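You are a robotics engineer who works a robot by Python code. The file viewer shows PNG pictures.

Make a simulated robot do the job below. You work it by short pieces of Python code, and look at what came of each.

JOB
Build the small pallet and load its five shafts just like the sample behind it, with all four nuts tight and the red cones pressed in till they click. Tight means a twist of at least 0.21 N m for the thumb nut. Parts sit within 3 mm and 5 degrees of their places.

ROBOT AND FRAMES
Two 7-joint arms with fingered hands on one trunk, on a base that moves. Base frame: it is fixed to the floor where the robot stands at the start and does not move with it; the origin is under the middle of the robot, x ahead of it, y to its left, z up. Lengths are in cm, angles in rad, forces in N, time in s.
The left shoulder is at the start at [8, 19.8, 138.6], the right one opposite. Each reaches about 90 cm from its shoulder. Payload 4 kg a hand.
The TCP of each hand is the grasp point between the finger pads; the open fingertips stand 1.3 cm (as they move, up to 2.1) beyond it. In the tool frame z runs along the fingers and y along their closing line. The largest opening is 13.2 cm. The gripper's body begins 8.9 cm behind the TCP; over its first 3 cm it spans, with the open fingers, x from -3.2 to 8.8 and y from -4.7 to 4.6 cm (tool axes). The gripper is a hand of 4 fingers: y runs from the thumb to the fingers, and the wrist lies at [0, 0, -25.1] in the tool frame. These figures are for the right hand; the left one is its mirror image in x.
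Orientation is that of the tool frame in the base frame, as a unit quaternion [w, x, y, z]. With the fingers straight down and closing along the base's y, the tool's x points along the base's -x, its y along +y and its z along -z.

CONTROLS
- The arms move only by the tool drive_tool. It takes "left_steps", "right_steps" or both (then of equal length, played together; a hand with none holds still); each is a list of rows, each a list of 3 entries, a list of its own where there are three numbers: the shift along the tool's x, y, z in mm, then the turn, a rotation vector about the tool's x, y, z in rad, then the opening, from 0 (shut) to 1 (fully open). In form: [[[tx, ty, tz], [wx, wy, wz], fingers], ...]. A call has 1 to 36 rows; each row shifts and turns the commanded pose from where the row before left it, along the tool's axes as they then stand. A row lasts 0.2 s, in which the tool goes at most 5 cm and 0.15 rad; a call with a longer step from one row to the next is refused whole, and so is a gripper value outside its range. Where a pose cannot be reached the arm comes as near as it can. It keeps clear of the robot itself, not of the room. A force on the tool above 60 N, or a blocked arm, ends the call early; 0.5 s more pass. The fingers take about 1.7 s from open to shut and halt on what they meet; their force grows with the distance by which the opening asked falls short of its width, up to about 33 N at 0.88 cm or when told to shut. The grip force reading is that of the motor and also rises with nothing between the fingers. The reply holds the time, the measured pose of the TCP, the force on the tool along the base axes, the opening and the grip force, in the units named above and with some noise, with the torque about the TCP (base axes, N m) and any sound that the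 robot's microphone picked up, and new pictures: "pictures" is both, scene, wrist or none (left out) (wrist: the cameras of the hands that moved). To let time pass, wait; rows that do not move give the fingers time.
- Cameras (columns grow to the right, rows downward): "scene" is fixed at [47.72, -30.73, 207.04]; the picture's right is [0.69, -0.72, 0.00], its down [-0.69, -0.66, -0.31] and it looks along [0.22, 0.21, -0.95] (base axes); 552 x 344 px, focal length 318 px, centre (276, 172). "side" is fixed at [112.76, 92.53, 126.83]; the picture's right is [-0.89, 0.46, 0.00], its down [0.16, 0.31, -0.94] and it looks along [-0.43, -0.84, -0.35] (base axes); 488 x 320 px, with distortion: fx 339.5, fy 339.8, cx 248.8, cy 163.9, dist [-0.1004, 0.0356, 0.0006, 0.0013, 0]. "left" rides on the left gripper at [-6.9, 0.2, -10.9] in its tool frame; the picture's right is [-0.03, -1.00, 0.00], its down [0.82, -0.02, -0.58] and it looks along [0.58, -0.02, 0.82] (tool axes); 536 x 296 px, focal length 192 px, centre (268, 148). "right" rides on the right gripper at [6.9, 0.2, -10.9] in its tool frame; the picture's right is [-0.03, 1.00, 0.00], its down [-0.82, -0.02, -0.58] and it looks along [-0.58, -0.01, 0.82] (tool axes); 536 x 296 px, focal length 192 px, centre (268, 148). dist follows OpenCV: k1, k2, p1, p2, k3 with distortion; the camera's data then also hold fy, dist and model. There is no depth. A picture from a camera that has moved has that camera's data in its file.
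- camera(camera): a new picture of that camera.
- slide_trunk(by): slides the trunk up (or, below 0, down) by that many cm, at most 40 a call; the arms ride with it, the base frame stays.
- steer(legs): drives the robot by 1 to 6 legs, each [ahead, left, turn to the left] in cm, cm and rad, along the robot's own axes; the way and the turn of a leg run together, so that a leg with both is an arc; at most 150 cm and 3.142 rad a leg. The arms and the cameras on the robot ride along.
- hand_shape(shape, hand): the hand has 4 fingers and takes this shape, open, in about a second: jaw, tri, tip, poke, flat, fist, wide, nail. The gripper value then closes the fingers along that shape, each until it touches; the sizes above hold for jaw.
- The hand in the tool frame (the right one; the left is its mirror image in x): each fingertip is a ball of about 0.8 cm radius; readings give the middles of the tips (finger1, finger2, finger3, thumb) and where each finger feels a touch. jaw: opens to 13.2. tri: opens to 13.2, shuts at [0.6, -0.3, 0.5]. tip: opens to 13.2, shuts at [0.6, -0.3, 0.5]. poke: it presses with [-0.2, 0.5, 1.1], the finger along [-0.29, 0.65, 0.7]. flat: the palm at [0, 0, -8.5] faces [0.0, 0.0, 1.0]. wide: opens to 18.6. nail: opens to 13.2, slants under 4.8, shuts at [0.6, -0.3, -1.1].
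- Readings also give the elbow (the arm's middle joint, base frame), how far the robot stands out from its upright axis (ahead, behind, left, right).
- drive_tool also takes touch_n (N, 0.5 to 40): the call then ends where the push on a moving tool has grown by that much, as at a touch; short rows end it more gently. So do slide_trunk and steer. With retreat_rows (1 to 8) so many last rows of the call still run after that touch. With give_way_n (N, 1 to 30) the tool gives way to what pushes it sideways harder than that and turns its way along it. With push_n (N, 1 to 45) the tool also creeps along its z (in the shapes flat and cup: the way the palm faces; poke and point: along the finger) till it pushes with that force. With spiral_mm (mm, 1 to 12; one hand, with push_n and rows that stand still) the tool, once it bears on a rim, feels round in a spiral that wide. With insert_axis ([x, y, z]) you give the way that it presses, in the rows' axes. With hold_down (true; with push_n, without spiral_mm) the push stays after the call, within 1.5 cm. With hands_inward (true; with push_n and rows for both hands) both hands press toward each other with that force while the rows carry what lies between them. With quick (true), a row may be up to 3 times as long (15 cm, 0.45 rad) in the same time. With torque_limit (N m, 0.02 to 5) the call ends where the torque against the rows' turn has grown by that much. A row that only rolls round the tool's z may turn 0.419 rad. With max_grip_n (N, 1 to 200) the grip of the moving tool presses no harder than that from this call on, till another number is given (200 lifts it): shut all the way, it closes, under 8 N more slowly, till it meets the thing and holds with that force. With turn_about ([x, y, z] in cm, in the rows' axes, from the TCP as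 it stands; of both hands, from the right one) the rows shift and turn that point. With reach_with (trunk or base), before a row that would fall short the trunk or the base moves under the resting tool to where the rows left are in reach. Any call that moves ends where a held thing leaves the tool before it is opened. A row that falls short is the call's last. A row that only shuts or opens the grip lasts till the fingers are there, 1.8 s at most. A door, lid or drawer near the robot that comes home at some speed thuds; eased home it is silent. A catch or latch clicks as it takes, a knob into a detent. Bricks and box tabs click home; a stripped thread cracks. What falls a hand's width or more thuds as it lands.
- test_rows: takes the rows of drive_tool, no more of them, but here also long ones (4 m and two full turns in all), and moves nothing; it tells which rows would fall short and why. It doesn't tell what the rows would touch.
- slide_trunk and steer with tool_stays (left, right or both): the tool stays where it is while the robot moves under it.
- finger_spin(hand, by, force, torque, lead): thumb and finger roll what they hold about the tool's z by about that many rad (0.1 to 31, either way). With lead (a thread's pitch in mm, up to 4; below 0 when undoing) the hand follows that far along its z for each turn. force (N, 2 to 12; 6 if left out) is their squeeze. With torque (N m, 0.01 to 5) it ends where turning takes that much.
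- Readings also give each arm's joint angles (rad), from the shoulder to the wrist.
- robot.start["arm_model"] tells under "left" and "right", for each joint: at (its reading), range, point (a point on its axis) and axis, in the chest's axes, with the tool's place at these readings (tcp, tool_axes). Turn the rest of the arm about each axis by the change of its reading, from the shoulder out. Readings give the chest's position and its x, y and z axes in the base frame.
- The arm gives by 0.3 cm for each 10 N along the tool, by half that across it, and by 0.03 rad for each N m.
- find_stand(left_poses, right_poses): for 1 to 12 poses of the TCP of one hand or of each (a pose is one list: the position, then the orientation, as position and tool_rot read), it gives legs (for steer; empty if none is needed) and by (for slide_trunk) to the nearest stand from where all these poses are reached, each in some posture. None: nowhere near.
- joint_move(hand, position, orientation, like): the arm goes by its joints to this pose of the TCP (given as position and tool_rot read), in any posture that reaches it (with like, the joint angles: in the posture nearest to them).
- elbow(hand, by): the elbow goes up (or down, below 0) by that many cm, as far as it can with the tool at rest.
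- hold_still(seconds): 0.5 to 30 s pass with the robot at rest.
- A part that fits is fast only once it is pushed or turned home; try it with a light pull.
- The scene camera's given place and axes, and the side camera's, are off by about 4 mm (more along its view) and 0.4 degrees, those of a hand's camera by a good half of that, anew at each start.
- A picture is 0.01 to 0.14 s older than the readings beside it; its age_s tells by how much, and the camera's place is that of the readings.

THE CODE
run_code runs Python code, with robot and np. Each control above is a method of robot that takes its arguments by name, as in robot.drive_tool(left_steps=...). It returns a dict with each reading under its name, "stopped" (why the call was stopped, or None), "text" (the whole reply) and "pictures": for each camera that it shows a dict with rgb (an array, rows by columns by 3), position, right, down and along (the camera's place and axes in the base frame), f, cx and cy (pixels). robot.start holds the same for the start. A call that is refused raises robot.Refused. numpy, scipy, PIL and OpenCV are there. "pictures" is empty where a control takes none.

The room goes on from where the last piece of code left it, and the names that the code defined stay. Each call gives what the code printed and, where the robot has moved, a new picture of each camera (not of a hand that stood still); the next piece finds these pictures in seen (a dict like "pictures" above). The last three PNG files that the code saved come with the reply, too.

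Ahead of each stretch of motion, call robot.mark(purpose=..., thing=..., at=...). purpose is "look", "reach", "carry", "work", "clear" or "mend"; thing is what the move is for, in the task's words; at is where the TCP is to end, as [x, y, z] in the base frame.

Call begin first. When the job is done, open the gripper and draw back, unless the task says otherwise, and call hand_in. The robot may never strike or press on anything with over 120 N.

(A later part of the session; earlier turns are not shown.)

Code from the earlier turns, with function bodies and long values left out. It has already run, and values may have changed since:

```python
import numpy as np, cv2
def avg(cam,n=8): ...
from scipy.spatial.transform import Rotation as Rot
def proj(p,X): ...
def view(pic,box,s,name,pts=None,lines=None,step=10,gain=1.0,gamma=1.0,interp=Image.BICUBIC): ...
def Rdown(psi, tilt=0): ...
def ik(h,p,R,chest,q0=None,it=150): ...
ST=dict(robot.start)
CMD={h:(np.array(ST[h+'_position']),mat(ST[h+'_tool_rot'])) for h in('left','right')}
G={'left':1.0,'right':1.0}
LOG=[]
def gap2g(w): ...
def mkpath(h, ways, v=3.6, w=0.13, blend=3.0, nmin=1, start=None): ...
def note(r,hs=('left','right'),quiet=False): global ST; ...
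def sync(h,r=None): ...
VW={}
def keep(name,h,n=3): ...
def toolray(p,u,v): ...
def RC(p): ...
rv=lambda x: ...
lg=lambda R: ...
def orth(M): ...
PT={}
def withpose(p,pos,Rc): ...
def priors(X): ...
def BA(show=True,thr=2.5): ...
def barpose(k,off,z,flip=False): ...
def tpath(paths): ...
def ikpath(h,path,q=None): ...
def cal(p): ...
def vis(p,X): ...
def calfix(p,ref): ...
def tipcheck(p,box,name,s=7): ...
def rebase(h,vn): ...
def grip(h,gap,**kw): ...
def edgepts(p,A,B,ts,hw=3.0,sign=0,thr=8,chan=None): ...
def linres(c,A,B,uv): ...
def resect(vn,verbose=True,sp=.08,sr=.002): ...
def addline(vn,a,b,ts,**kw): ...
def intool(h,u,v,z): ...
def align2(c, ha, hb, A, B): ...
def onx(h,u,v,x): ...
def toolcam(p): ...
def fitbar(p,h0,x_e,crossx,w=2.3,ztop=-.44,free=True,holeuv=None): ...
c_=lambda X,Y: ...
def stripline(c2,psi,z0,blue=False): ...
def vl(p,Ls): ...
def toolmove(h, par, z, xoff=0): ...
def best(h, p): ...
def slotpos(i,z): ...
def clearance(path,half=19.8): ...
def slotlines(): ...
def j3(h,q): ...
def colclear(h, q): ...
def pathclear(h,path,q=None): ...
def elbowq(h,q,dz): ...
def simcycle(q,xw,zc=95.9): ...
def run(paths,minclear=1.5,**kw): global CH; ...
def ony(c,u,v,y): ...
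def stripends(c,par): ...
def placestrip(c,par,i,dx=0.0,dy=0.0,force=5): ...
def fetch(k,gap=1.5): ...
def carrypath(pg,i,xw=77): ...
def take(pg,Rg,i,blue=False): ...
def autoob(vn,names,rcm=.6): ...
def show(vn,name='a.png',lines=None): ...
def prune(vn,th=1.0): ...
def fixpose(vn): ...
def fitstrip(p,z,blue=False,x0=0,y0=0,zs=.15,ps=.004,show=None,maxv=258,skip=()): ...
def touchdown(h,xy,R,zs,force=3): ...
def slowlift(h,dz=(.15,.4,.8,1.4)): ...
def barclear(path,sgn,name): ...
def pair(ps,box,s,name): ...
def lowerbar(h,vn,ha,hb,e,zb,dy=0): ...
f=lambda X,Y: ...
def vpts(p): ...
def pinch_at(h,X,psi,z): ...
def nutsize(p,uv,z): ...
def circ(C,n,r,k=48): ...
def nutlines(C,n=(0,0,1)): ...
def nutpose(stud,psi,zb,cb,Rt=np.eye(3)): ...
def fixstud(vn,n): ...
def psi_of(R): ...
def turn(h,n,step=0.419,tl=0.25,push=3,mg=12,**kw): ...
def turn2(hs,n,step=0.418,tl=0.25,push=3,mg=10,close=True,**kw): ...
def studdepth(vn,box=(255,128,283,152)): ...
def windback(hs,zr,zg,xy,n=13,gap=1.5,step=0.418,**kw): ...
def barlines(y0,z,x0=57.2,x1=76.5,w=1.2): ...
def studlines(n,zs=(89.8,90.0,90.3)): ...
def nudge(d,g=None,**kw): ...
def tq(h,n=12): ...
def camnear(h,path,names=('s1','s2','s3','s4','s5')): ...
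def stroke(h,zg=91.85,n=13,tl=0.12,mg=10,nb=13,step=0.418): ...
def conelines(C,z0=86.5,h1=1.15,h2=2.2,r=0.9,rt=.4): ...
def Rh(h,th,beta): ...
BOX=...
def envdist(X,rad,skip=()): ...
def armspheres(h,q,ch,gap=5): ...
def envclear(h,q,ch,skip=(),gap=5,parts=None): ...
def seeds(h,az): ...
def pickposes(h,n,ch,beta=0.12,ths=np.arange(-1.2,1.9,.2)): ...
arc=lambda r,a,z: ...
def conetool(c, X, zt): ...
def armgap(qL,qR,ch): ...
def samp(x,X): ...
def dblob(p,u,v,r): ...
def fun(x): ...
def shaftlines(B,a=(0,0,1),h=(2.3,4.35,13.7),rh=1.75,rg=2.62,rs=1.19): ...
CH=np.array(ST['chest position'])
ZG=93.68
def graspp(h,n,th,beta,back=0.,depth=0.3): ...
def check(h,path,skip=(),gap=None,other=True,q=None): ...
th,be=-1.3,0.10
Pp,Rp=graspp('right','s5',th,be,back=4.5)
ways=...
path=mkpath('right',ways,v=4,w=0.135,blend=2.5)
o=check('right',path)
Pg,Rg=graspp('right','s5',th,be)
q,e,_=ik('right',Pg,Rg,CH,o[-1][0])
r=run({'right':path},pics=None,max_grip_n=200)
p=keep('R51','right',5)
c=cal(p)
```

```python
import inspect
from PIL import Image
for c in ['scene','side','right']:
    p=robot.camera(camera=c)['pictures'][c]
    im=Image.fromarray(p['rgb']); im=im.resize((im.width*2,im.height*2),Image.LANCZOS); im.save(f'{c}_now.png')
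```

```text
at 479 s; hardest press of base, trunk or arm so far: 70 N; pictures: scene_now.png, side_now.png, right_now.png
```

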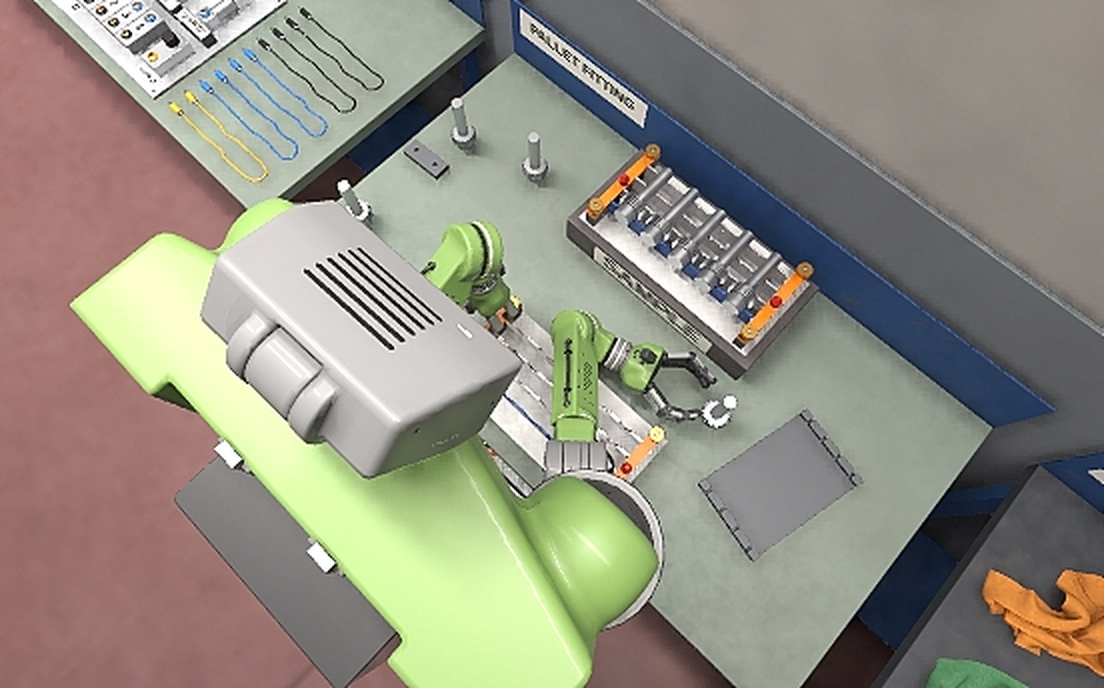

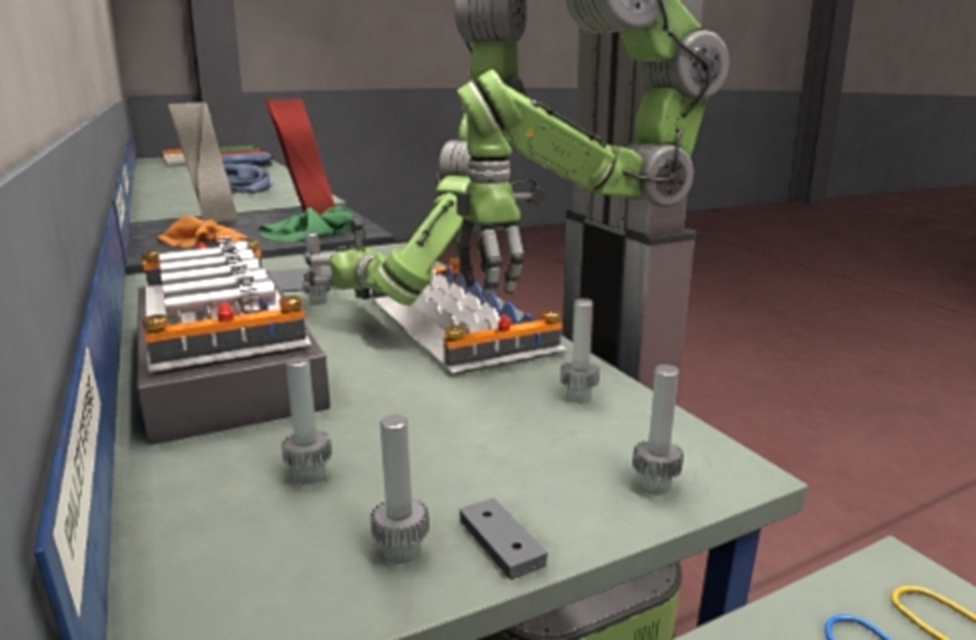

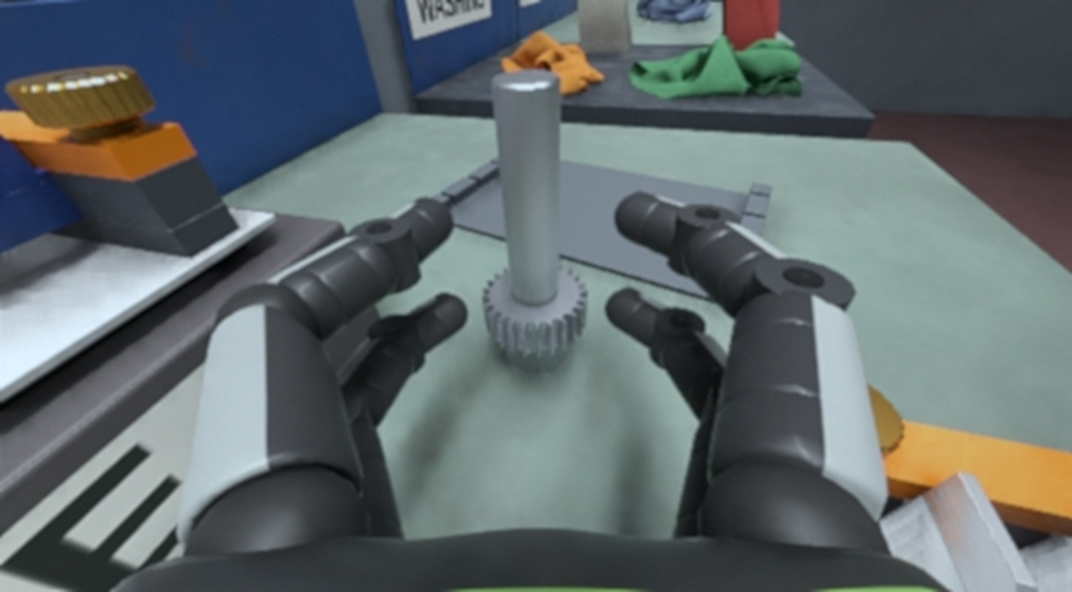

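```python
Pg,Rg=graspp('right','s5',-1.3,0.10)
print(Pg, CMD['right'][0], np.round(Rot.from_matrix(Rg.T@CMD['right'][1]).as_rotvec(),3))
path=mkpath('right',[(Pg,Rg,gap2g(4.6))],v=2.5,blend=1.5)
o=check('right',path,skip=('s5',))
```

```text
[ 86.24 -36.8   93.7 ] [ 85.04 -32.49  94.15] [0. 0. 0.]
0 [ 85.3 -33.6  94. ] [-0.69 -0.1   0.7   0.59  0.87  2.47 -0.52] e0.000 col 10.5 env 1.5 barR finger arms 6.4
1 [ 85.9 -35.7  93.8] [-0.63 -0.13  0.69  0.64  0.91  2.38 -0.47] e0.000 col 10.0 env 2.1 barR finger arms 8.5
2 [ 86.2 -36.8  93.7] [-0.6  -0.14  0.68  0.66  0.93  2.33 -0.45] e0.000 col 9.8 env 2.5 barR finger arms 9.6
every row is in reach
at 479 s; hardest press of base, trunk or arm so far: 70 N; pictures: scene, side
```

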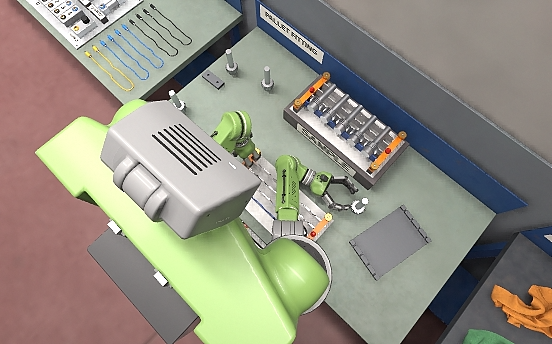

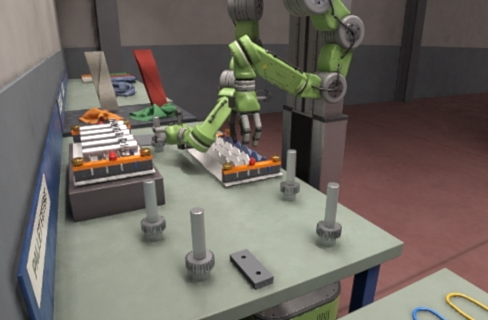

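```python
robot.mark(purpose='reach',thing='shaft',at=[float(x) for x in Pg])
r=run({'right':path},pics=None)
p=keep('R52','right',4); pc=cal(p)
view(pc,(168,0,368,296),4,'a.png',lines=shaftlines(np.r_[PT['s5'][:2],85.02]))
print(p['tcp'],CMD['right'][0])
```

```text
right t 480.6 p [ 86.07 -36.79  93.52] dcmd [-0.17  0.01 -0.18] drot(mrad) [-2. -3.  3.] F [-0.8, -0.7, -0.1] T [-0.02, 0.0, 0.0] gap 4.71 grip 0.0
{"right joints allow a turn about the tool's z of": [3.665, -2.793], 'hardest press of base, trunk or arm so far': '70 N', 'stops so far': 1}
R52 cam in tool [  7.02   0.3  -10.91] [[-0.0253, 0.9997, 0.0004], [-0.8148, -0.0204, -0.5793], [-0.5792, -0.015, 0.8151]]
[ 86.07 -36.79  93.52] [ 86.24 -36.8   93.7 ]
at 481 s; hardest press of base, trunk or arm so far: 70 N; pictures: scene, right, side, a.png
```

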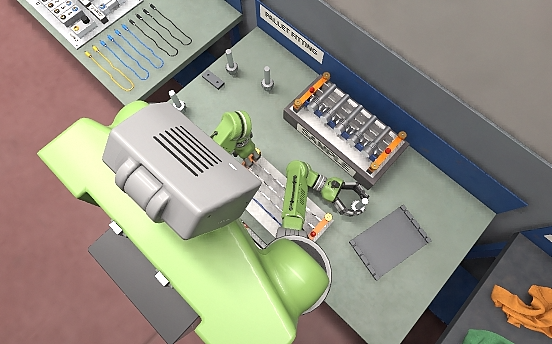

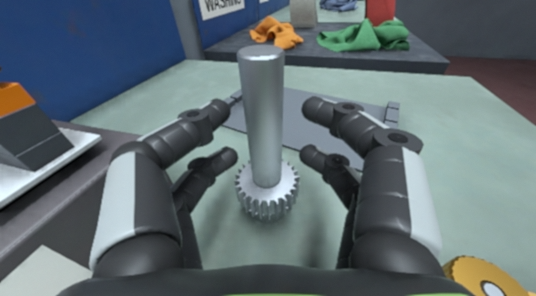

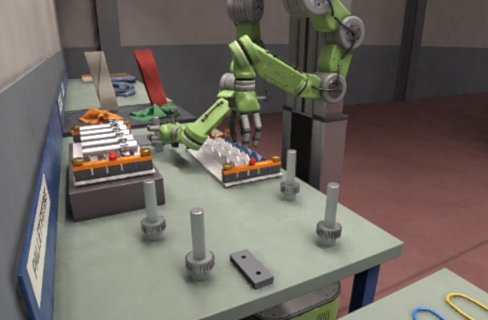

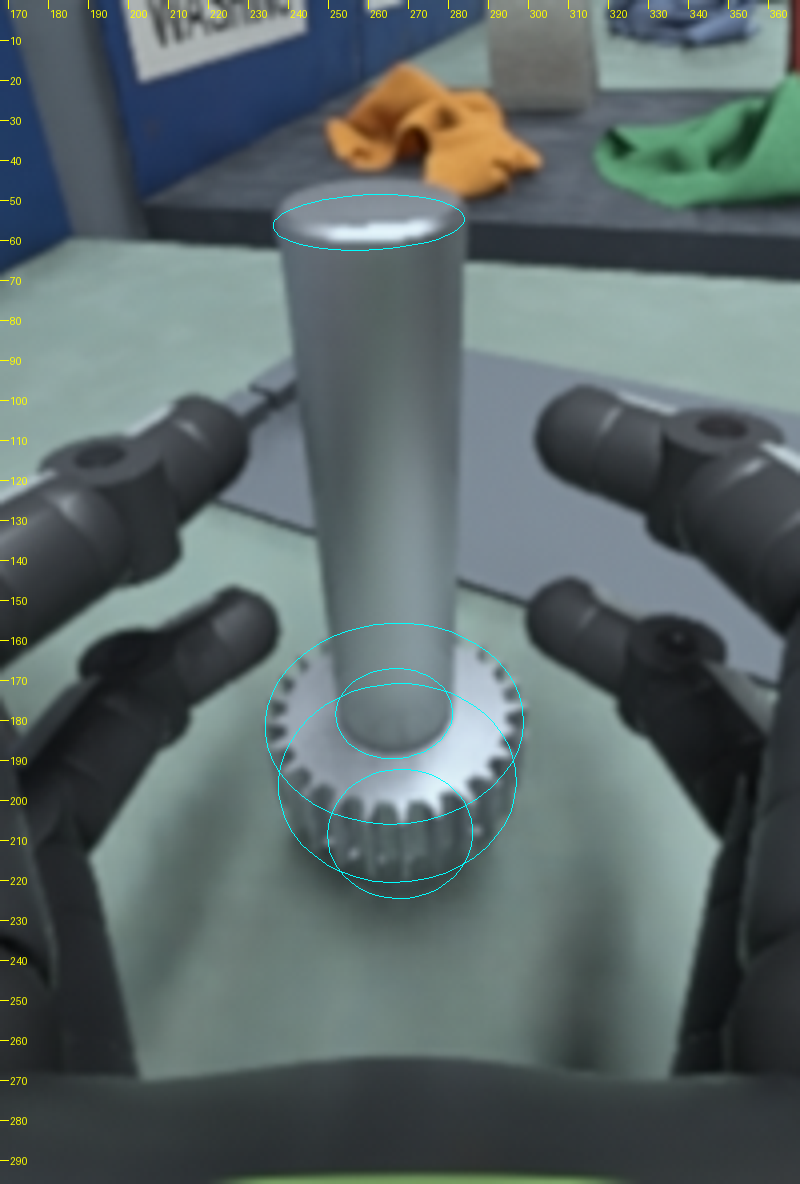

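```python
P,R=CMD['right']; P2=P+np.array([0.17,0.03,0.25])
r=run({'right':[(P2,R,gap2g(3.6)),(P2,R,gap2g(3.0)),(P2,R,0.0)]},check=False,pics=None,max_grip_n=200)
print(r['text'])
p=keep('R53','right',3); pc=cal(p)
view(pc,(168,0,368,296),4,'a.png',lines=shaftlines(np.r_[PT['s5'][:2],85.02]))
```

```text
right t 482.6 p [ 86.32 -36.81  93.74] dcmd [-0.09 -0.04 -0.21] drot(mrad) [ 4. -2.  1.] F [0.6, 0.3, 1.0] T [0.1, 0.07, -0.01] gap 2.13 grip 32.6
{'left_mean force': [0.09, 0.05, 0.16], 'right_mean force': [0.34, -0.11, 0.53], 'right_touch': [[1.84, 1.17, 0.17], [-1.74, 1.22, 0.34], [-1.93, -1.0, 0.14], [1.78, -0.9, 0.0]], "right joints allow a turn about the tool's z of": [3.665, -2.793], 'hardest press of base, trunk or arm so far': '70 N', 'stops so far': 1}
clock: 482.6
left_position: [69.5, 5.41, 98.19]
left_tool_rot: [0.001, 1.0, 0.003, 0.0]
left_ft_force: [-0.2, 0.0, 0.8]
left_mean force: [0.09, 0.05, 0.16]
left_torque: [0.0, -0.01, -0.01]
left_finger_gap: 4.03
left_grip_force: 0.1
left_shape: tip
left_fingertips: [[-1.8, 2.77, 0.47], [1.75, 2.71, 0.58], [1.85, -2.76, 0.43], [-1.75, -2.85, 0.4]]
left_joint angles: [-0.037, -0.944, 1.012, 1.979, 1.894, 2.812, 0.363]
left_elbow: [40.28, 6.5, 112.55]
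right_position: [86.32, -36.81, 93.74]
right_tool_rot: [0.404, 0.591, -0.45, 0.534]
right_ft_force: [0.6, 0.3, 1.0]
right_mean force: [0.34, -0.11, 0.53]
right_torque: [0.1, 0.07, -0.01]
right_finger_gap: 2.13
right_grip_force: 32.6
right_shape: tip
right_fingertips: [[1.84, 1.76, 0.32], [-1.83, 1.81, 0.31], [-1.72, -1.52, 0.19], [1.9, -1.29, 0.3]]
right_touch: [[1.84, 1.17, 0.17], [-1.74, 1.22, 0.34], [-1.93, -1.0, 0.14], [1.78, -0.9, 0.0]]
right_joint angles: [-0.602, -0.178, 0.698, 0.724, 0.911, 2.339, -0.492]
right_elbow: [56.59, -28.45, 109.49]
right joints allow a turn about the tool's z of: [3.665, -2.793]
trunk travel left (down, up): [-79.5, 4.5]
robot x, y, heading: [41.39, -13.5, 0.003]
stands out: [49.4, 27.5, 27.5, 29.4]
chest position: [41.66, -13.53, 138.95]
chest axes: [[1.0, 0.001, -0.0008], [-0.001, 1.0, -0.0003], [0.0008, 0.0003, 1.0]]
hardest press of base, trunk or arm so far: 70 N
stops so far: 1
R53 cam in tool [  6.96   0.32 -10.94] [[-0.0255, 0.9997, 0.0023], [-0.8169, -0.0196, -0.5763], [-0.5762, -0.0167, 0.8172]]
at 483 s; hardest press of base, trunk or arm so far: 70 N; pictures: scene, right, side, a.png
```

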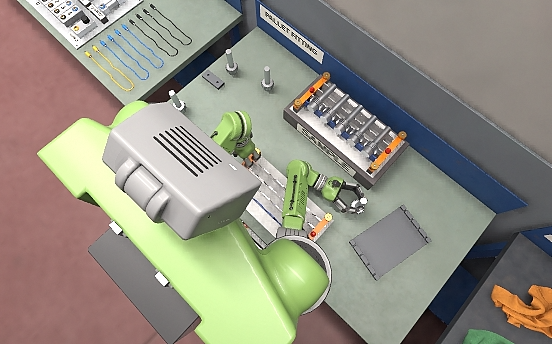

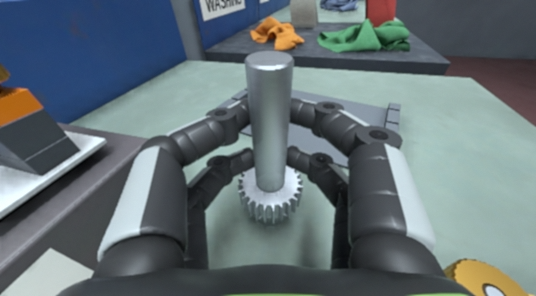

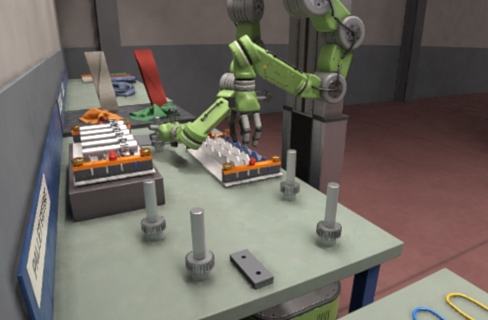

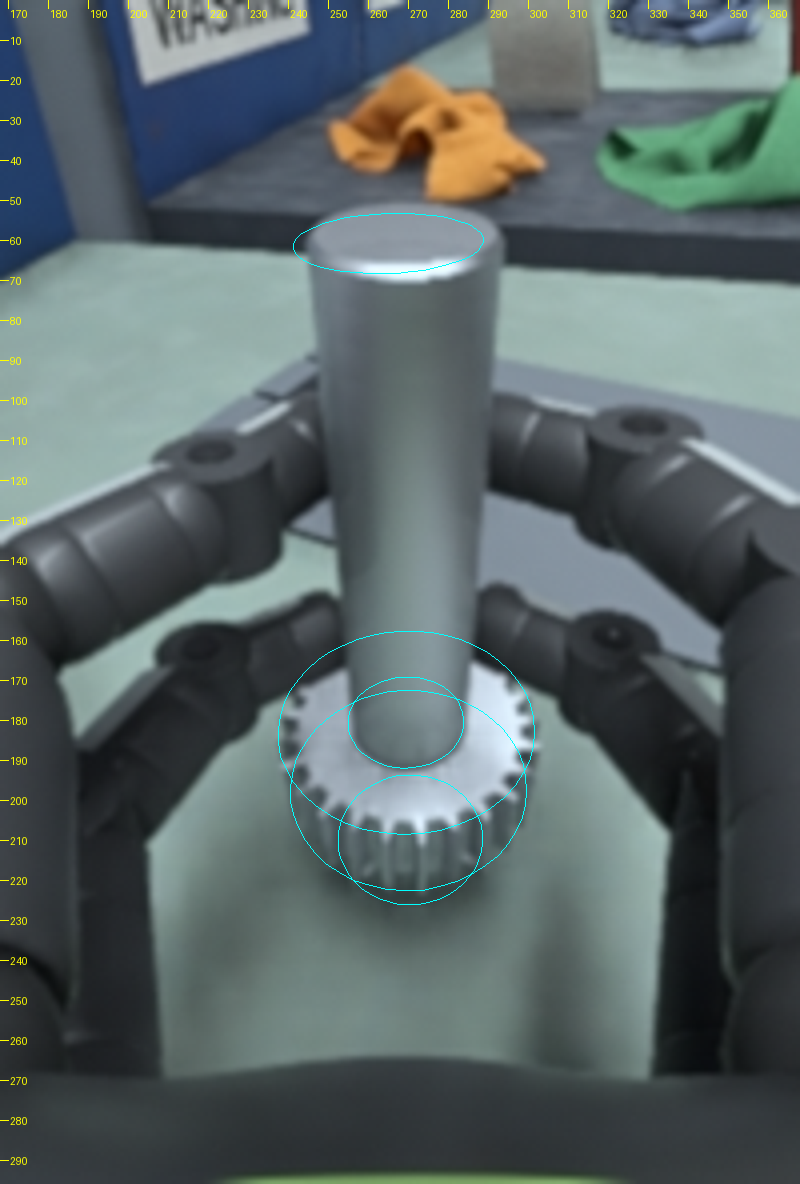

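```python
robot.mark(purpose='carry',thing='shaft',at=[68.7,-26.0,91.5])
P,R=CMD['right']
path=[(P+[0,0,d],R,0.0) for d in (.2,.6,1.3,2.3,3.3,4.0)]
r=run({'right':path},pics=None)
print(r['text'])
p=keep('R54','right',3); pc=cal(p)
view(pc,(168,0,368,296),4,'a.png',lines=shaftlines(np.r_[PT['s5'][:2],85.02]+p['tcp']-VW['R53']['tcp']))
```

```text
right t 483.8 p [ 86.33 -36.71  94.95] dcmd [-0.08  0.06 -3.  ] drot(mrad) [ 3. -3.  4.] F [-0.5, 1.9, 1.2] T [0.1, 0.02, 0.0] gap 1.09 grip 33.0
STOPPED stopped in row 4 (right hand): the held thing left the tool; the commanded pose is now the measured one
{'right_touch': [[1.17, 2.43, -8.22], None, None, None], "right joints allow a turn about the tool's z of": [3.665, -2.793], 'hardest press of base, trunk or arm so far': '70 N', 'stops so far': 1, 'stopped in row 4 (right hand)': 'the held thing left the tool; the commanded pose is now the measured one'}
clock: 483.8
left_position: [69.48, 5.48, 98.18]
left_tool_rot: [0.001, 1.0, 0.003, 0.0]
left_ft_force: [0.7, 0.5, -0.9]
left_torque: [0.01, 0.0, 0.04]
left_finger_gap: 4.03
left_grip_force: 0.0
left_shape: tip
left_fingertips: [[-1.8, 2.77, 0.47], [1.75, 2.71, 0.58], [1.85, -2.76, 0.43], [-1.75, -2.85, 0.4]]
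left_joint angles: [-0.037, -0.944, 1.012, 1.981, 1.894, 2.812, 0.363]
left_elbow: [40.28, 6.5, 112.55]
right_position: [86.33, -36.71, 94.95]
right_tool_rot: [0.403, 0.591, -0.449, 0.535]
right_ft_force: [-0.5, 1.9, 1.2]
right_torque: [0.1, 0.02, 0.0]
right_finger_gap: 1.09
right_grip_force: 33.0
right_shape: tip
right_fingertips: [[1.84, 0.59, 0.13], [-1.83, 0.64, 0.11], [-1.84, -0.32, -0.09], [1.88, -0.27, 0.08]]
right_touch: [[1.17, 2.43, -8.22], -, -, -]
right_joint angles: [-0.604, -0.204, 0.731, 0.747, 0.895, 2.353, -0.532]
right_elbow: [56.33, -28.69, 109.74]
right joints allow a turn about the tool's z of: [3.665, -2.793]
trunk travel left (down, up): [-79.9, 4.1]
robot x, y, heading: [41.38, -13.49, 0.003]
stands out: [49.0, 27.5, 27.5, 29.6]
chest position: [41.59, -13.39, 138.89]
chest axes: [[1.0, 0.0011, -0.0007], [-0.0011, 1.0, -0.0009], [0.0007, 0.0009, 1.0]]
hardest press of base, trunk or arm so far: 70 N
stops so far: 1
stopped in row 4 (right hand): the held thing left the tool; the commanded pose is now the measured one
R54 cam in tool [  6.7    0.29 -11.03] [[-0.0255, 0.9997, -0.0006], [-0.8174, -0.0212, -0.5757], [-0.5755, -0.0141, 0.8176]]
at 484 s; hardest press of base, trunk or arm so far: 70 N; pictures: scene, right, side, a.png
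```

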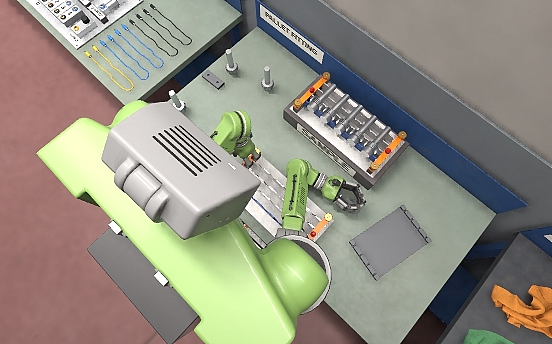

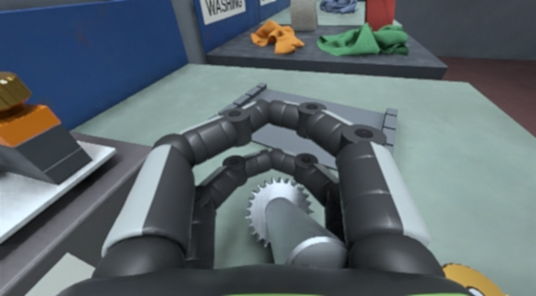

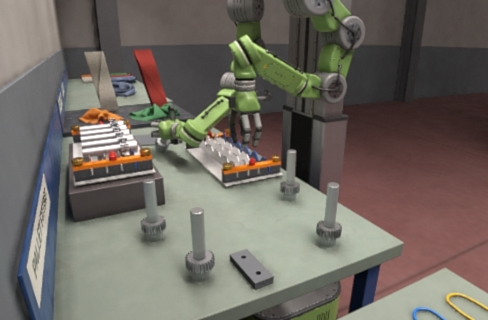

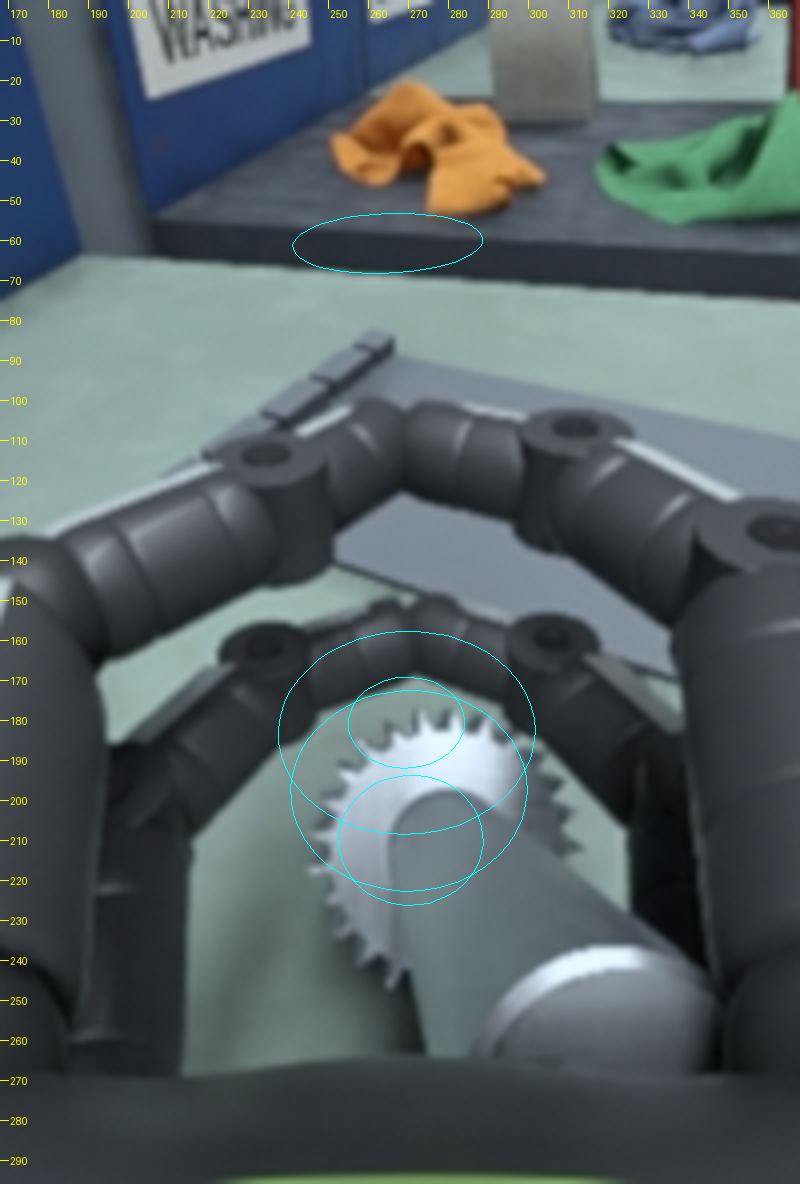

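```python
r=robot.hold_still(seconds=1.0); note(r,['right'],False)
print(r['text'])
p=keep('R55','right',4); pc=cal(p)
view(pc,(168,120,400,296),4,'a.png')
ps,_=avg('scene',6); pd,_=avg('side',6)
view(calfix(ps,'S0'),(320,175,390,235),12,'b.png')
view(calfix(pd,'D0'),(140,105,220,165),12,'c.png')
print([(k,VW[k]['tips'].round(1).tolist()) for k in VW if 'tips' in VW[k]][:200:6])
```

```text
right t 486.9 p [ 86.35 -36.72  94.96] dcmd [ 0.02 -0.01  0.01] drot(mrad) [-0.  2. -2.] F [-0.8, 2.2, 2.4] T [0.08, 0.03, 0.0] gap 0.97 grip 32.8
{'left_mean force': [-0.36, -0.11, 0.15], 'right_mean force': [-0.9, 2.24, 1.48], 'right_touch': [[1.2, 2.5, -8.16], None, None, None], 'hardest press of base, trunk or arm so far': '70 N', 'stops so far': 1}
clock: 486.9
left_position: [69.47, 5.47, 98.19]
left_tool_rot: [0.001, 1.0, 0.003, 0.0]
left_ft_force: [-0.2, 0.1, 0.5]
left_mean force: [-0.36, -0.11, 0.15]
left_torque: [0.01, 0.04, 0.02]
left_finger_gap: 4.03
left_grip_force: 0.1
left_shape: tip
left_fingertips: [[-1.8, 2.77, 0.47], [1.75, 2.71, 0.58], [1.85, -2.76, 0.43], [-1.75, -2.85, 0.4]]
left_joint angles: [-0.037, -0.944, 1.012, 1.979, 1.894, 2.812, 0.363]
left_elbow: [40.28, 6.5, 112.55]
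right_position: [86.35, -36.72, 94.96]
right_tool_rot: [0.404, 0.591, -0.449, 0.534]
right_ft_force: [-0.8, 2.2, 2.4]
right_mean force: [-0.9, 2.24, 1.48]
right_torque: [0.08, 0.03, 0.0]
right_finger_gap: 0.97
right_grip_force: 32.8
right_shape: tip
right_fingertips: [[1.84, 0.59, 0.13], [-1.83, 0.64, 0.11], [-1.84, -0.32, -0.09], [1.88, -0.27, 0.08]]
right_touch: [[1.2, 2.5, -8.16], -, -, -]
right_joint angles: [-0.604, -0.202, 0.731, 0.747, 0.895, 2.353, -0.532]
right_elbow: [56.07, -28.77, 109.79]
trunk travel left (down, up): [-79.9, 4.1]
robot x, y, heading: [41.39, -13.5, 0.003]
stands out: [49.0, 27.5, 27.5, 29.6]
chest position: [41.57, -13.4, 138.89]
chest axes: [[1.0, 0.0011, -0.0006], [-0.0011, 1.0, -0.0008], [0.0006, 0.0008, 1.0]]
hardest press of base, trunk or arm so far: 70 N
stops so far: 1
R55 cam in tool [  6.7    0.31 -11.01] [[-0.0271, 0.9997, 0.001], [-0.817, -0.0216, -0.5763], [-0.576, -0.0164, 0.8173]]
[('L1', [[-1.9, 4.2, 0.5], [1.8, 4.1, 0.5], [1.8, -4.2, 0.5], [-1.8, -4.3, 0.5]]), ('L5', [[-1.8, 1.7, 0.4], [1.8, 1.7, 0.5], [1.8, -1.4, 0.4], [-1.8, -1.4, 0.5]]), ('L11', [[-1.8, 2.6, 0.5], [1.9, 2.6, 0.6], [1.8, -2.6, 0.5], [-1.7, -2.6, 0.5]]), ('R7', [[1.8, 1.4, 0.5], [-1.7, 1.6, 0.5], [-1.8, -1.5, 0.5], [1.8, -1.5, 0.5]]), ('R12', [[1.8, 1.4, 0.6], [-1.8, 1.4, 0.5], [-1.8, -1.4, 0.5], [1.9, -1.5, 0.5]]), ('L13', [[-1.8, 1.8, 0.5], [1.8, 1.6, 0.5], [1.8, -1.5, 0.4], [-1.8, -1.5, 0.5]]), ('L16', [[-1.9, 3.1, 0.5], [1.8, 3.1, 0.5], [1.9, -3.2, 0.5], [-1.9, -3.1, 0.5]]), ('R21', [[1.8, 0.5, 0.3], [-1.8, 0.1, 0.3], [-1.8, -0.5, 0.5], [2.0, -0.2, 0.3]]), ('R24', [[1.7, 2.2, 0.5], [-1.8, 2.5, 0.6], [-1.8, -2.0, 0.4], [1.9, -2.0, 0.6]]), ('L23', [[-1.8, 1.4, 0.5], [1.8, 1.5, 0.5], [1.8, -1.4, 0.5], [-1.8, -1.4, 0.6]]), ('L26', [[-1.8, 0.5, 0.2], [1.8, 0.6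, 0.3], [1.8, -0.6, 0.4], [-1.9, -0.4, 0.1]]), ('L29', [[-1.8, 1.5, 0.4], [1.8, 1.6, 0.4], [1.9, -1.5, 0.5], [-1.8, -1.6, 0.4]]), ('R39', [[1.8, 0.0, 0.4], [-1.8, 0.6, 0.5], [-1.8, -0.1, 0.3], [2.1, -0.7, 0.3]]), ('R41', [[1.8, 2.3, 0.5], [-1.8, 2.3, 0.5], [-1.8, -2.4, 0.5], [1.8, -2.4, 0.5]]), ('L41', [[-1.7, 0.7, 0.6], [1.7, -0.0, 0.2], [1.8, -0.6, 0.3], [-2.0, -0.0, 0.3]]), ('L45', [[-1.8, 2.4, 0.5], [1.8, 2.4, 0.6], [1.8, -2.3, 0.5], [-1.8, -2.3, 0.6]]), ('R47', [[1.8, 0.0, 0.3], [-1.8, 0.3, 0.5], [-1.7, -0.4, 0.4], [1.9, -0.6, 0.4]]), ('L46', [[-1.8, 2.5, 0.5], [1.8, 2.4, 0.6], [1.8, -2.4, 0.5], [-1.8, -2.5, 0.6]]), ('L52', [[-1.9, 1.5, 0.5], [1.8, 0.5, 0.4], [1.8, -0.5, 0.4], [-1.8, -1.5, 0.5]]), ('L58', [[-1.7, 1.6, 0.5], [1.8, 0.6, 0.4], [1.9, -0.5, 0.4], [-1.8, -1.4, 0.5]]), ('L64', [[-1.8, 1.7, 0.5], [1.8, 1.4, 0.6], [1.8, -1.0, 0.5], [-1.8, -1.1, 0.5]]), ('L70', [[-1.8, 0.6, 0.5], [1.8, 0.6, 0.5], [1.8, -0.5, 0.4], [-1.8, -0.6, 0.5]]), ('R55', [[1.8, 0.6, 0.1], [-1.8, 0.6, 0.1], [-1.8, -0.3, -0.1], [1.9, -0.3, 0.1]])]
at 488 s; hardest press of base, trunk or arm so far: 70 N; pictures: scene, side, a.png, b.png, c.png
```

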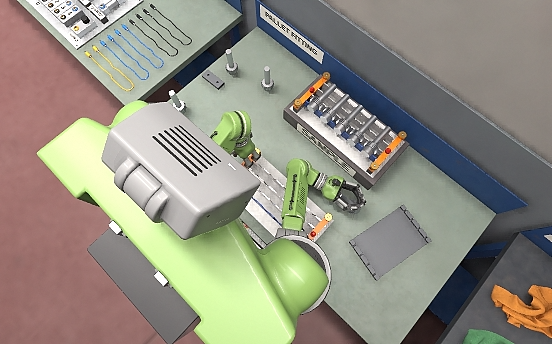

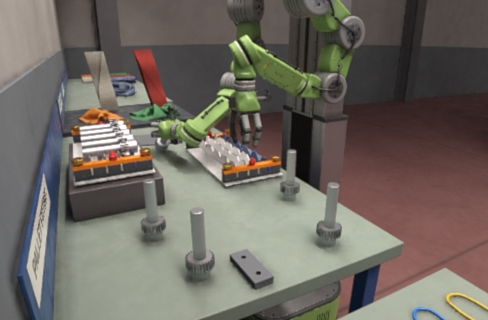

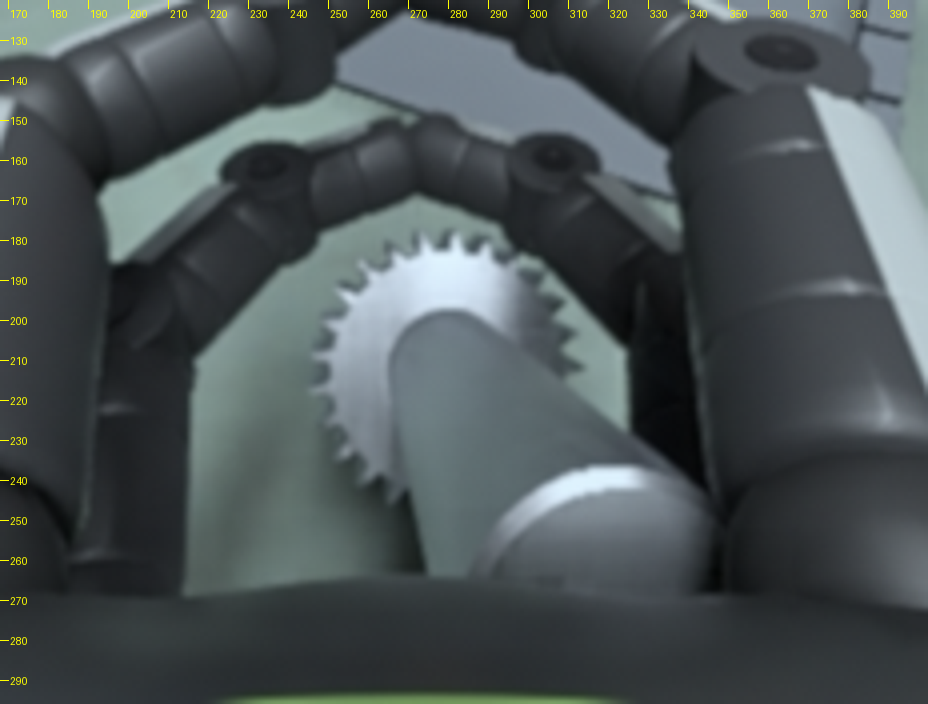

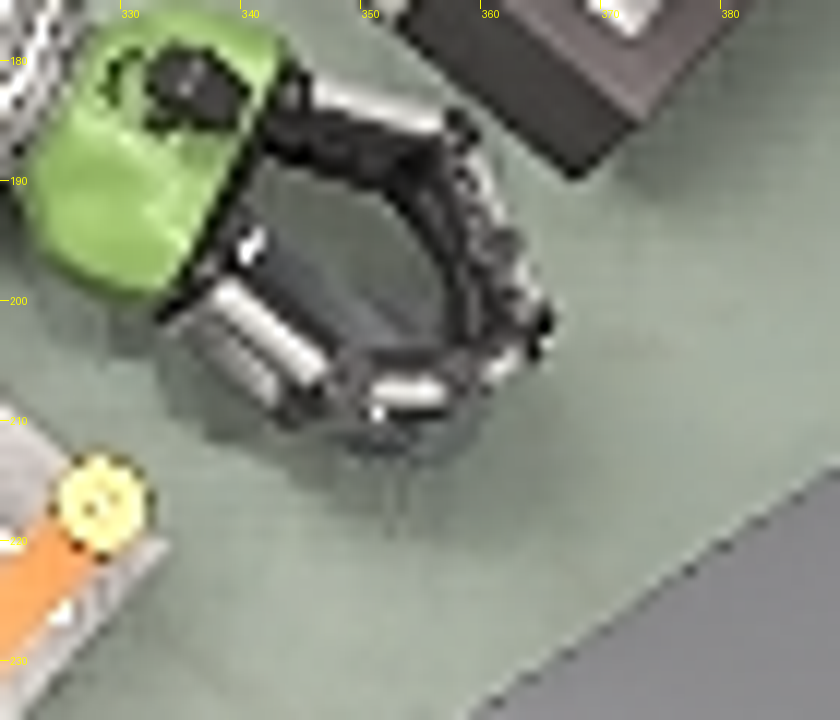

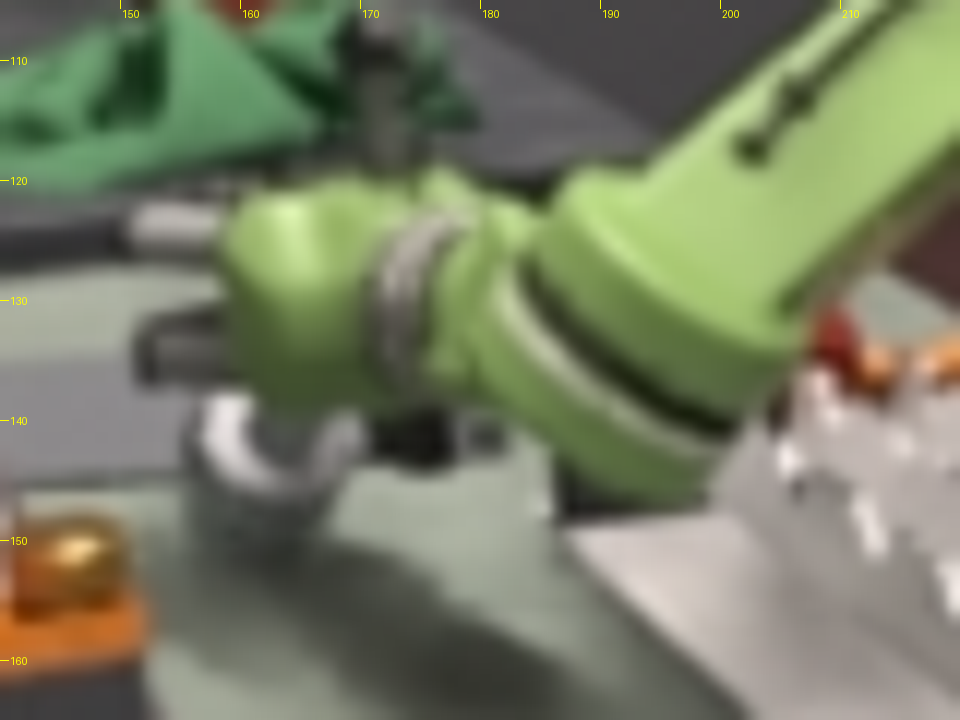

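```python
names=['L1','L5','L11','R7','R12','R21','R41','R53']
ims=[Image.fromarray(VW[n]['rgb']).crop((118,60,418,296)).resize((450,354),Image.LANCZOS) for n in names]
W=Image.new('RGB',(450*4,354*2))
from PIL import ImageDraw
for i,(im,n) in enumerate(zip(ims,names)):
    ImageDraw.Draw(im).text((5,5),n,fill=(255,255,0)); W.paste(im,(450*(i%4),354*(i//4)))
W.save('a.png')
print([ (l if isinstance(l,str) else str(l)[:200]) for l in LOG[-3:]])
print(len(LOG))
```

```text
['{\'stopped\': None, \'text\': "clock: 482.6\\nleft_position: [69.5, 5.41, 98.19]\\nleft_tool_rot: [0.001, 1.0, 0.003, 0.0]\\nleft_ft_force: [-0.2, 0.0, 0.8]\\nleft_mean force: [0.09, 0.05, 0.16]\\nleft_torque:', '{\'stopped\': \'stopped in row 4 (right hand): the held thing left the tool; the commanded pose is now the measured one\', \'text\': "clock: 483.8\\nleft_position: [69.48, 5.48, 98.18]\\nleft_tool_rot: [0.001', "{'stopped': None, 'text': 'clock: 486.9\\nleft_position: [69.47, 5.47, 98.19]\\nleft_tool_rot: [0.001, 1.0, 0.003, 0.0]\\nleft_ft_force: [-0.2, 0.1, 0.5]\\nleft_mean force: [-0.36, -0.11, 0.15]\\nleft_torq"]
185
at 488 s; hardest press of base, trunk or arm so far: 70 N; pictures: a.png
```

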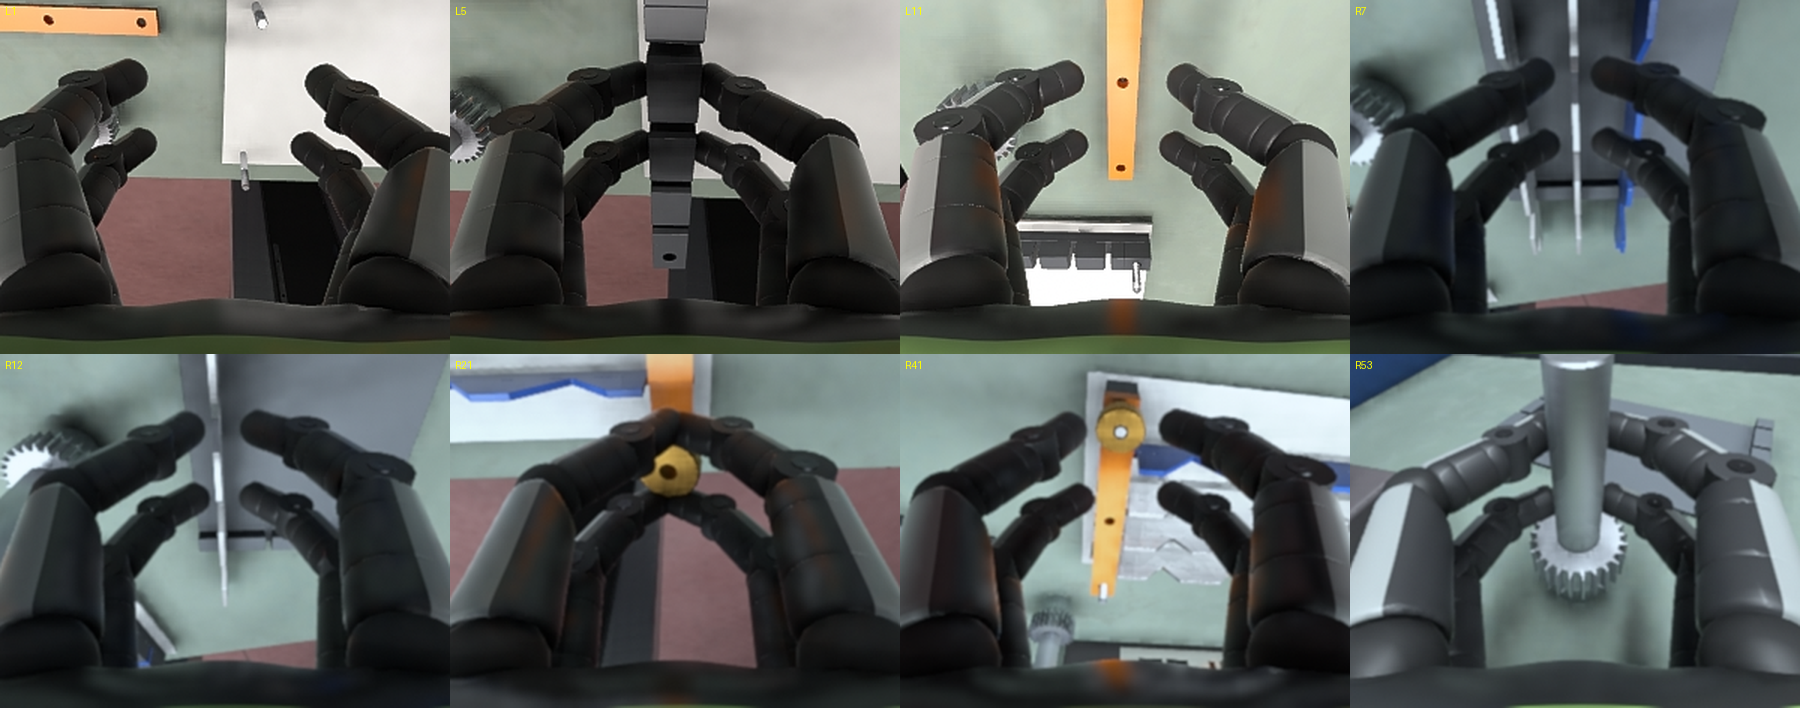

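```python
from scipy.optimize import least_squares
pc=cal(VW['R55'])
def circpts(C,a,r,n=200):
    a=a/np.linalg.norm(a); e1=np.cross(a,[0.3,0.5,0.81]); e1/=np.linalg.norm(e1); e2=np.cross(a,e1); t=np.linspace(0,2*np.pi,n)
    return C+r*(np.outer(np.cos(t),e1)+np.outer(np.sin(t),e2))
def dcirc(pic,uv,C,a,r):
    P=proj(pic,circpts(C,a,r,720)); c=P.mean(0); out=[]
    for q in uv:
        d=np.linalg.norm(P-q,axis=1); i=d.argmin(); out.append(d[i]*np.sign(np.linalg.norm(q-c)-np.linalg.norm(P[i]-c)))
    return np.array(out)
gear=np.array([(245.5,209),(246.5,218),(249,200),(253,192.5),(258.5,185),(265.5,180.5),(273,178),(282,177.5),(290,180),(298,184),(310,197),(312,204),(314,212),(249,226),(253,234),(259,241),(266,246)])
root=np.array([(265.5,211),(270,201.5),(280,197.3),(288,199.5)])
top=np.array([(318,236.3),(305,238),(295,245),(287,258),(330,238),(342,244.5)])
def pose(x):
    a=np.array([x[2],x[3],1.]); a/=np.linalg.norm(a); return np.array([x[0],x[1],85.02+1.75*np.hypot(a[0],a[1])]),a
def res(x):
    B,a=pose(x)
    return np.r_[dcirc(pc,gear,B+4.35*a,a,2.62),dcirc(pc,root,B+4.35*a,a,1.19),dcirc(pc,top,B+13.65*a,a,1.19)]
s=least_squares(res,[86,-36.5,-0.3,0.6],diff_step=1e-3); B,a=pose(s.x)
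print(B,a,np.degrees(np.arccos(a[2])),s.fun.round(1))
P,R=VW['R55']['tcp'],VW['R55']['R']
print('tool',R.T@(B-P),R.T@a,'top',R.T@(B+13.7*a-P),B+13.7*a)
view(pc,(168,120,400,296),4,'a.png',lines=shaftlines(B,a))
print('touch',P+R@np.array([1.2,2.5,-8.16]))
```

```text
[ 86.08 -37.64  86.19] [-0.26  0.62  0.74] 42.16138406429551 [ 0.8 -0.1 -0.4 -0.3  0.9  0.9  0.9  0.7 -0.3 -0.4  0.2 -0.4  0.5 -0.6 -0.4  0.1  0.7 -0.6 -0.6 -0.6 -0.5 -0.1  1.2  0.5 -1.5 -0.3 -0.6]
tool [-8.63  0.52  1.71] [ 0.67  0.08 -0.74] top [ 0.53  1.62 -8.41] [ 82.54 -29.15  96.35]
touch [ 81.78 -29.7   96.99]
at 488 s; hardest press of base, trunk or arm so far: 70 N; pictures: a.png
```

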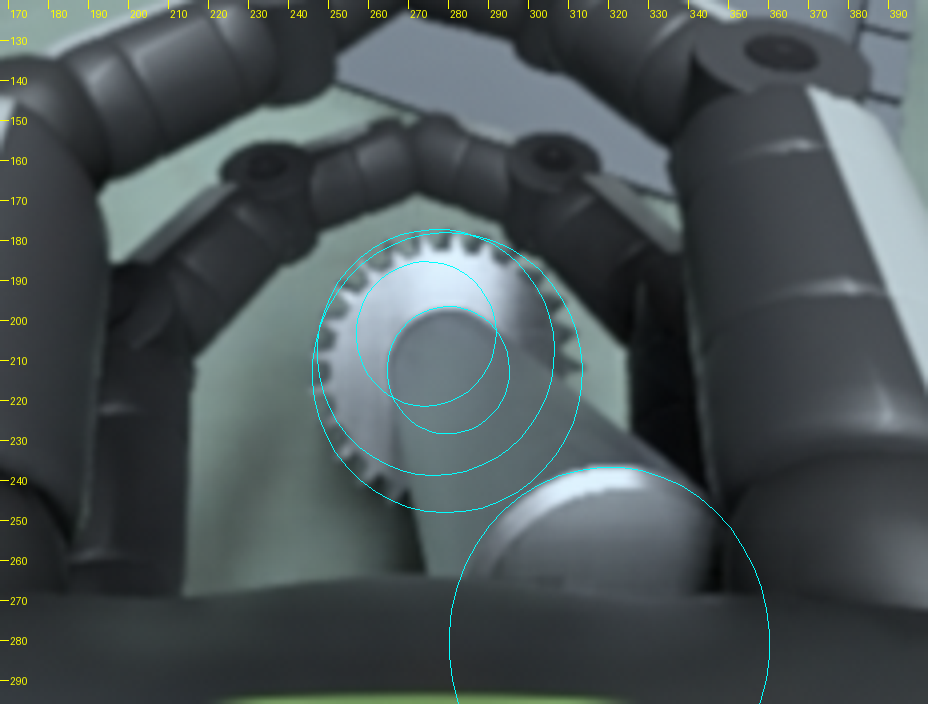

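```python
sync('right'); G['right']=0.0
P0,R0=CMD['right']; P0=P0.copy()
d=np.array([-0.36,0.933,0]); t0=np.radians(38.5); L=13.71
def arc(dt): return P0-d*L*(np.sin(t0)-np.sin(t0-dt))+np.array([0,0,1.05*L*(np.cos(t0-dt)-np.cos(t0))])
robot.mark(purpose='mend',thing='shaft',at=[float(x) for x in arc(np.radians(24))])
path=[(arc(np.radians(x)),R0,0.0) for x in (0.6,1.6,3,4.5,6,7.5,9,10.5,11.5,12)]
full=[(arc(np.radians(x)),R0,0.0) for x in (0,12,24)]
o=check('right',full,skip=('s5',))
r=run({'right':path},pics=None,touch_n=10)
print(r.get('right_touch'))
p=keep('R56','right',2); view(cal(p),(168,100,400,296),4,'a.png')
```

```text
0 [ 86.4 -36.7  95. ] [-0.6  -0.2   0.73  0.74  0.9   2.35 -0.53] e0.000 col 9.7 env 3.5 barR finger arms 9.4
1 [ 87.2 -39.   96.6] [-0.54 -0.25  0.77  0.81  0.92  2.26 -0.54] e0.000 col 9.0 env 4.0 sample finger arms 11.3
2 [ 88.2 -41.5  97.6] [-0.46 -0.29  0.79  0.86  0.96  2.15 -0.52] e0.000 col 8.3 env 3.1 sample finger arms 13.7
every row is in reach
right t 490.2 p [ 87.22 -39.08  96.39] dcmd [-0.   -0.1  -0.19] drot(mrad) [-3. -1. -1.] F [0.0, 0.1, -1.6] T [-0.01, -0.02, -0.01] gap 0.08 grip 33.0
{'right_touch': [None, [-1.7, 2.39, -6.91], None, None], "right joints allow a turn about the tool's z of": [3.665, -2.793], 'hardest press of base, trunk or arm so far': '70 N', 'stops so far': 1}
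[None, [-1.7, 2.39, -6.91], None, None]
R56 cam in tool [  6.82   0.21 -11.06] [[-0.0251, 0.9997, 0.0022], [-0.8158, -0.0192, -0.578], [-0.5778, -0.0164, 0.816]]
at 490 s; hardest press of base, trunk or arm so far: 70 N; pictures: scene, right, side, a.png
```

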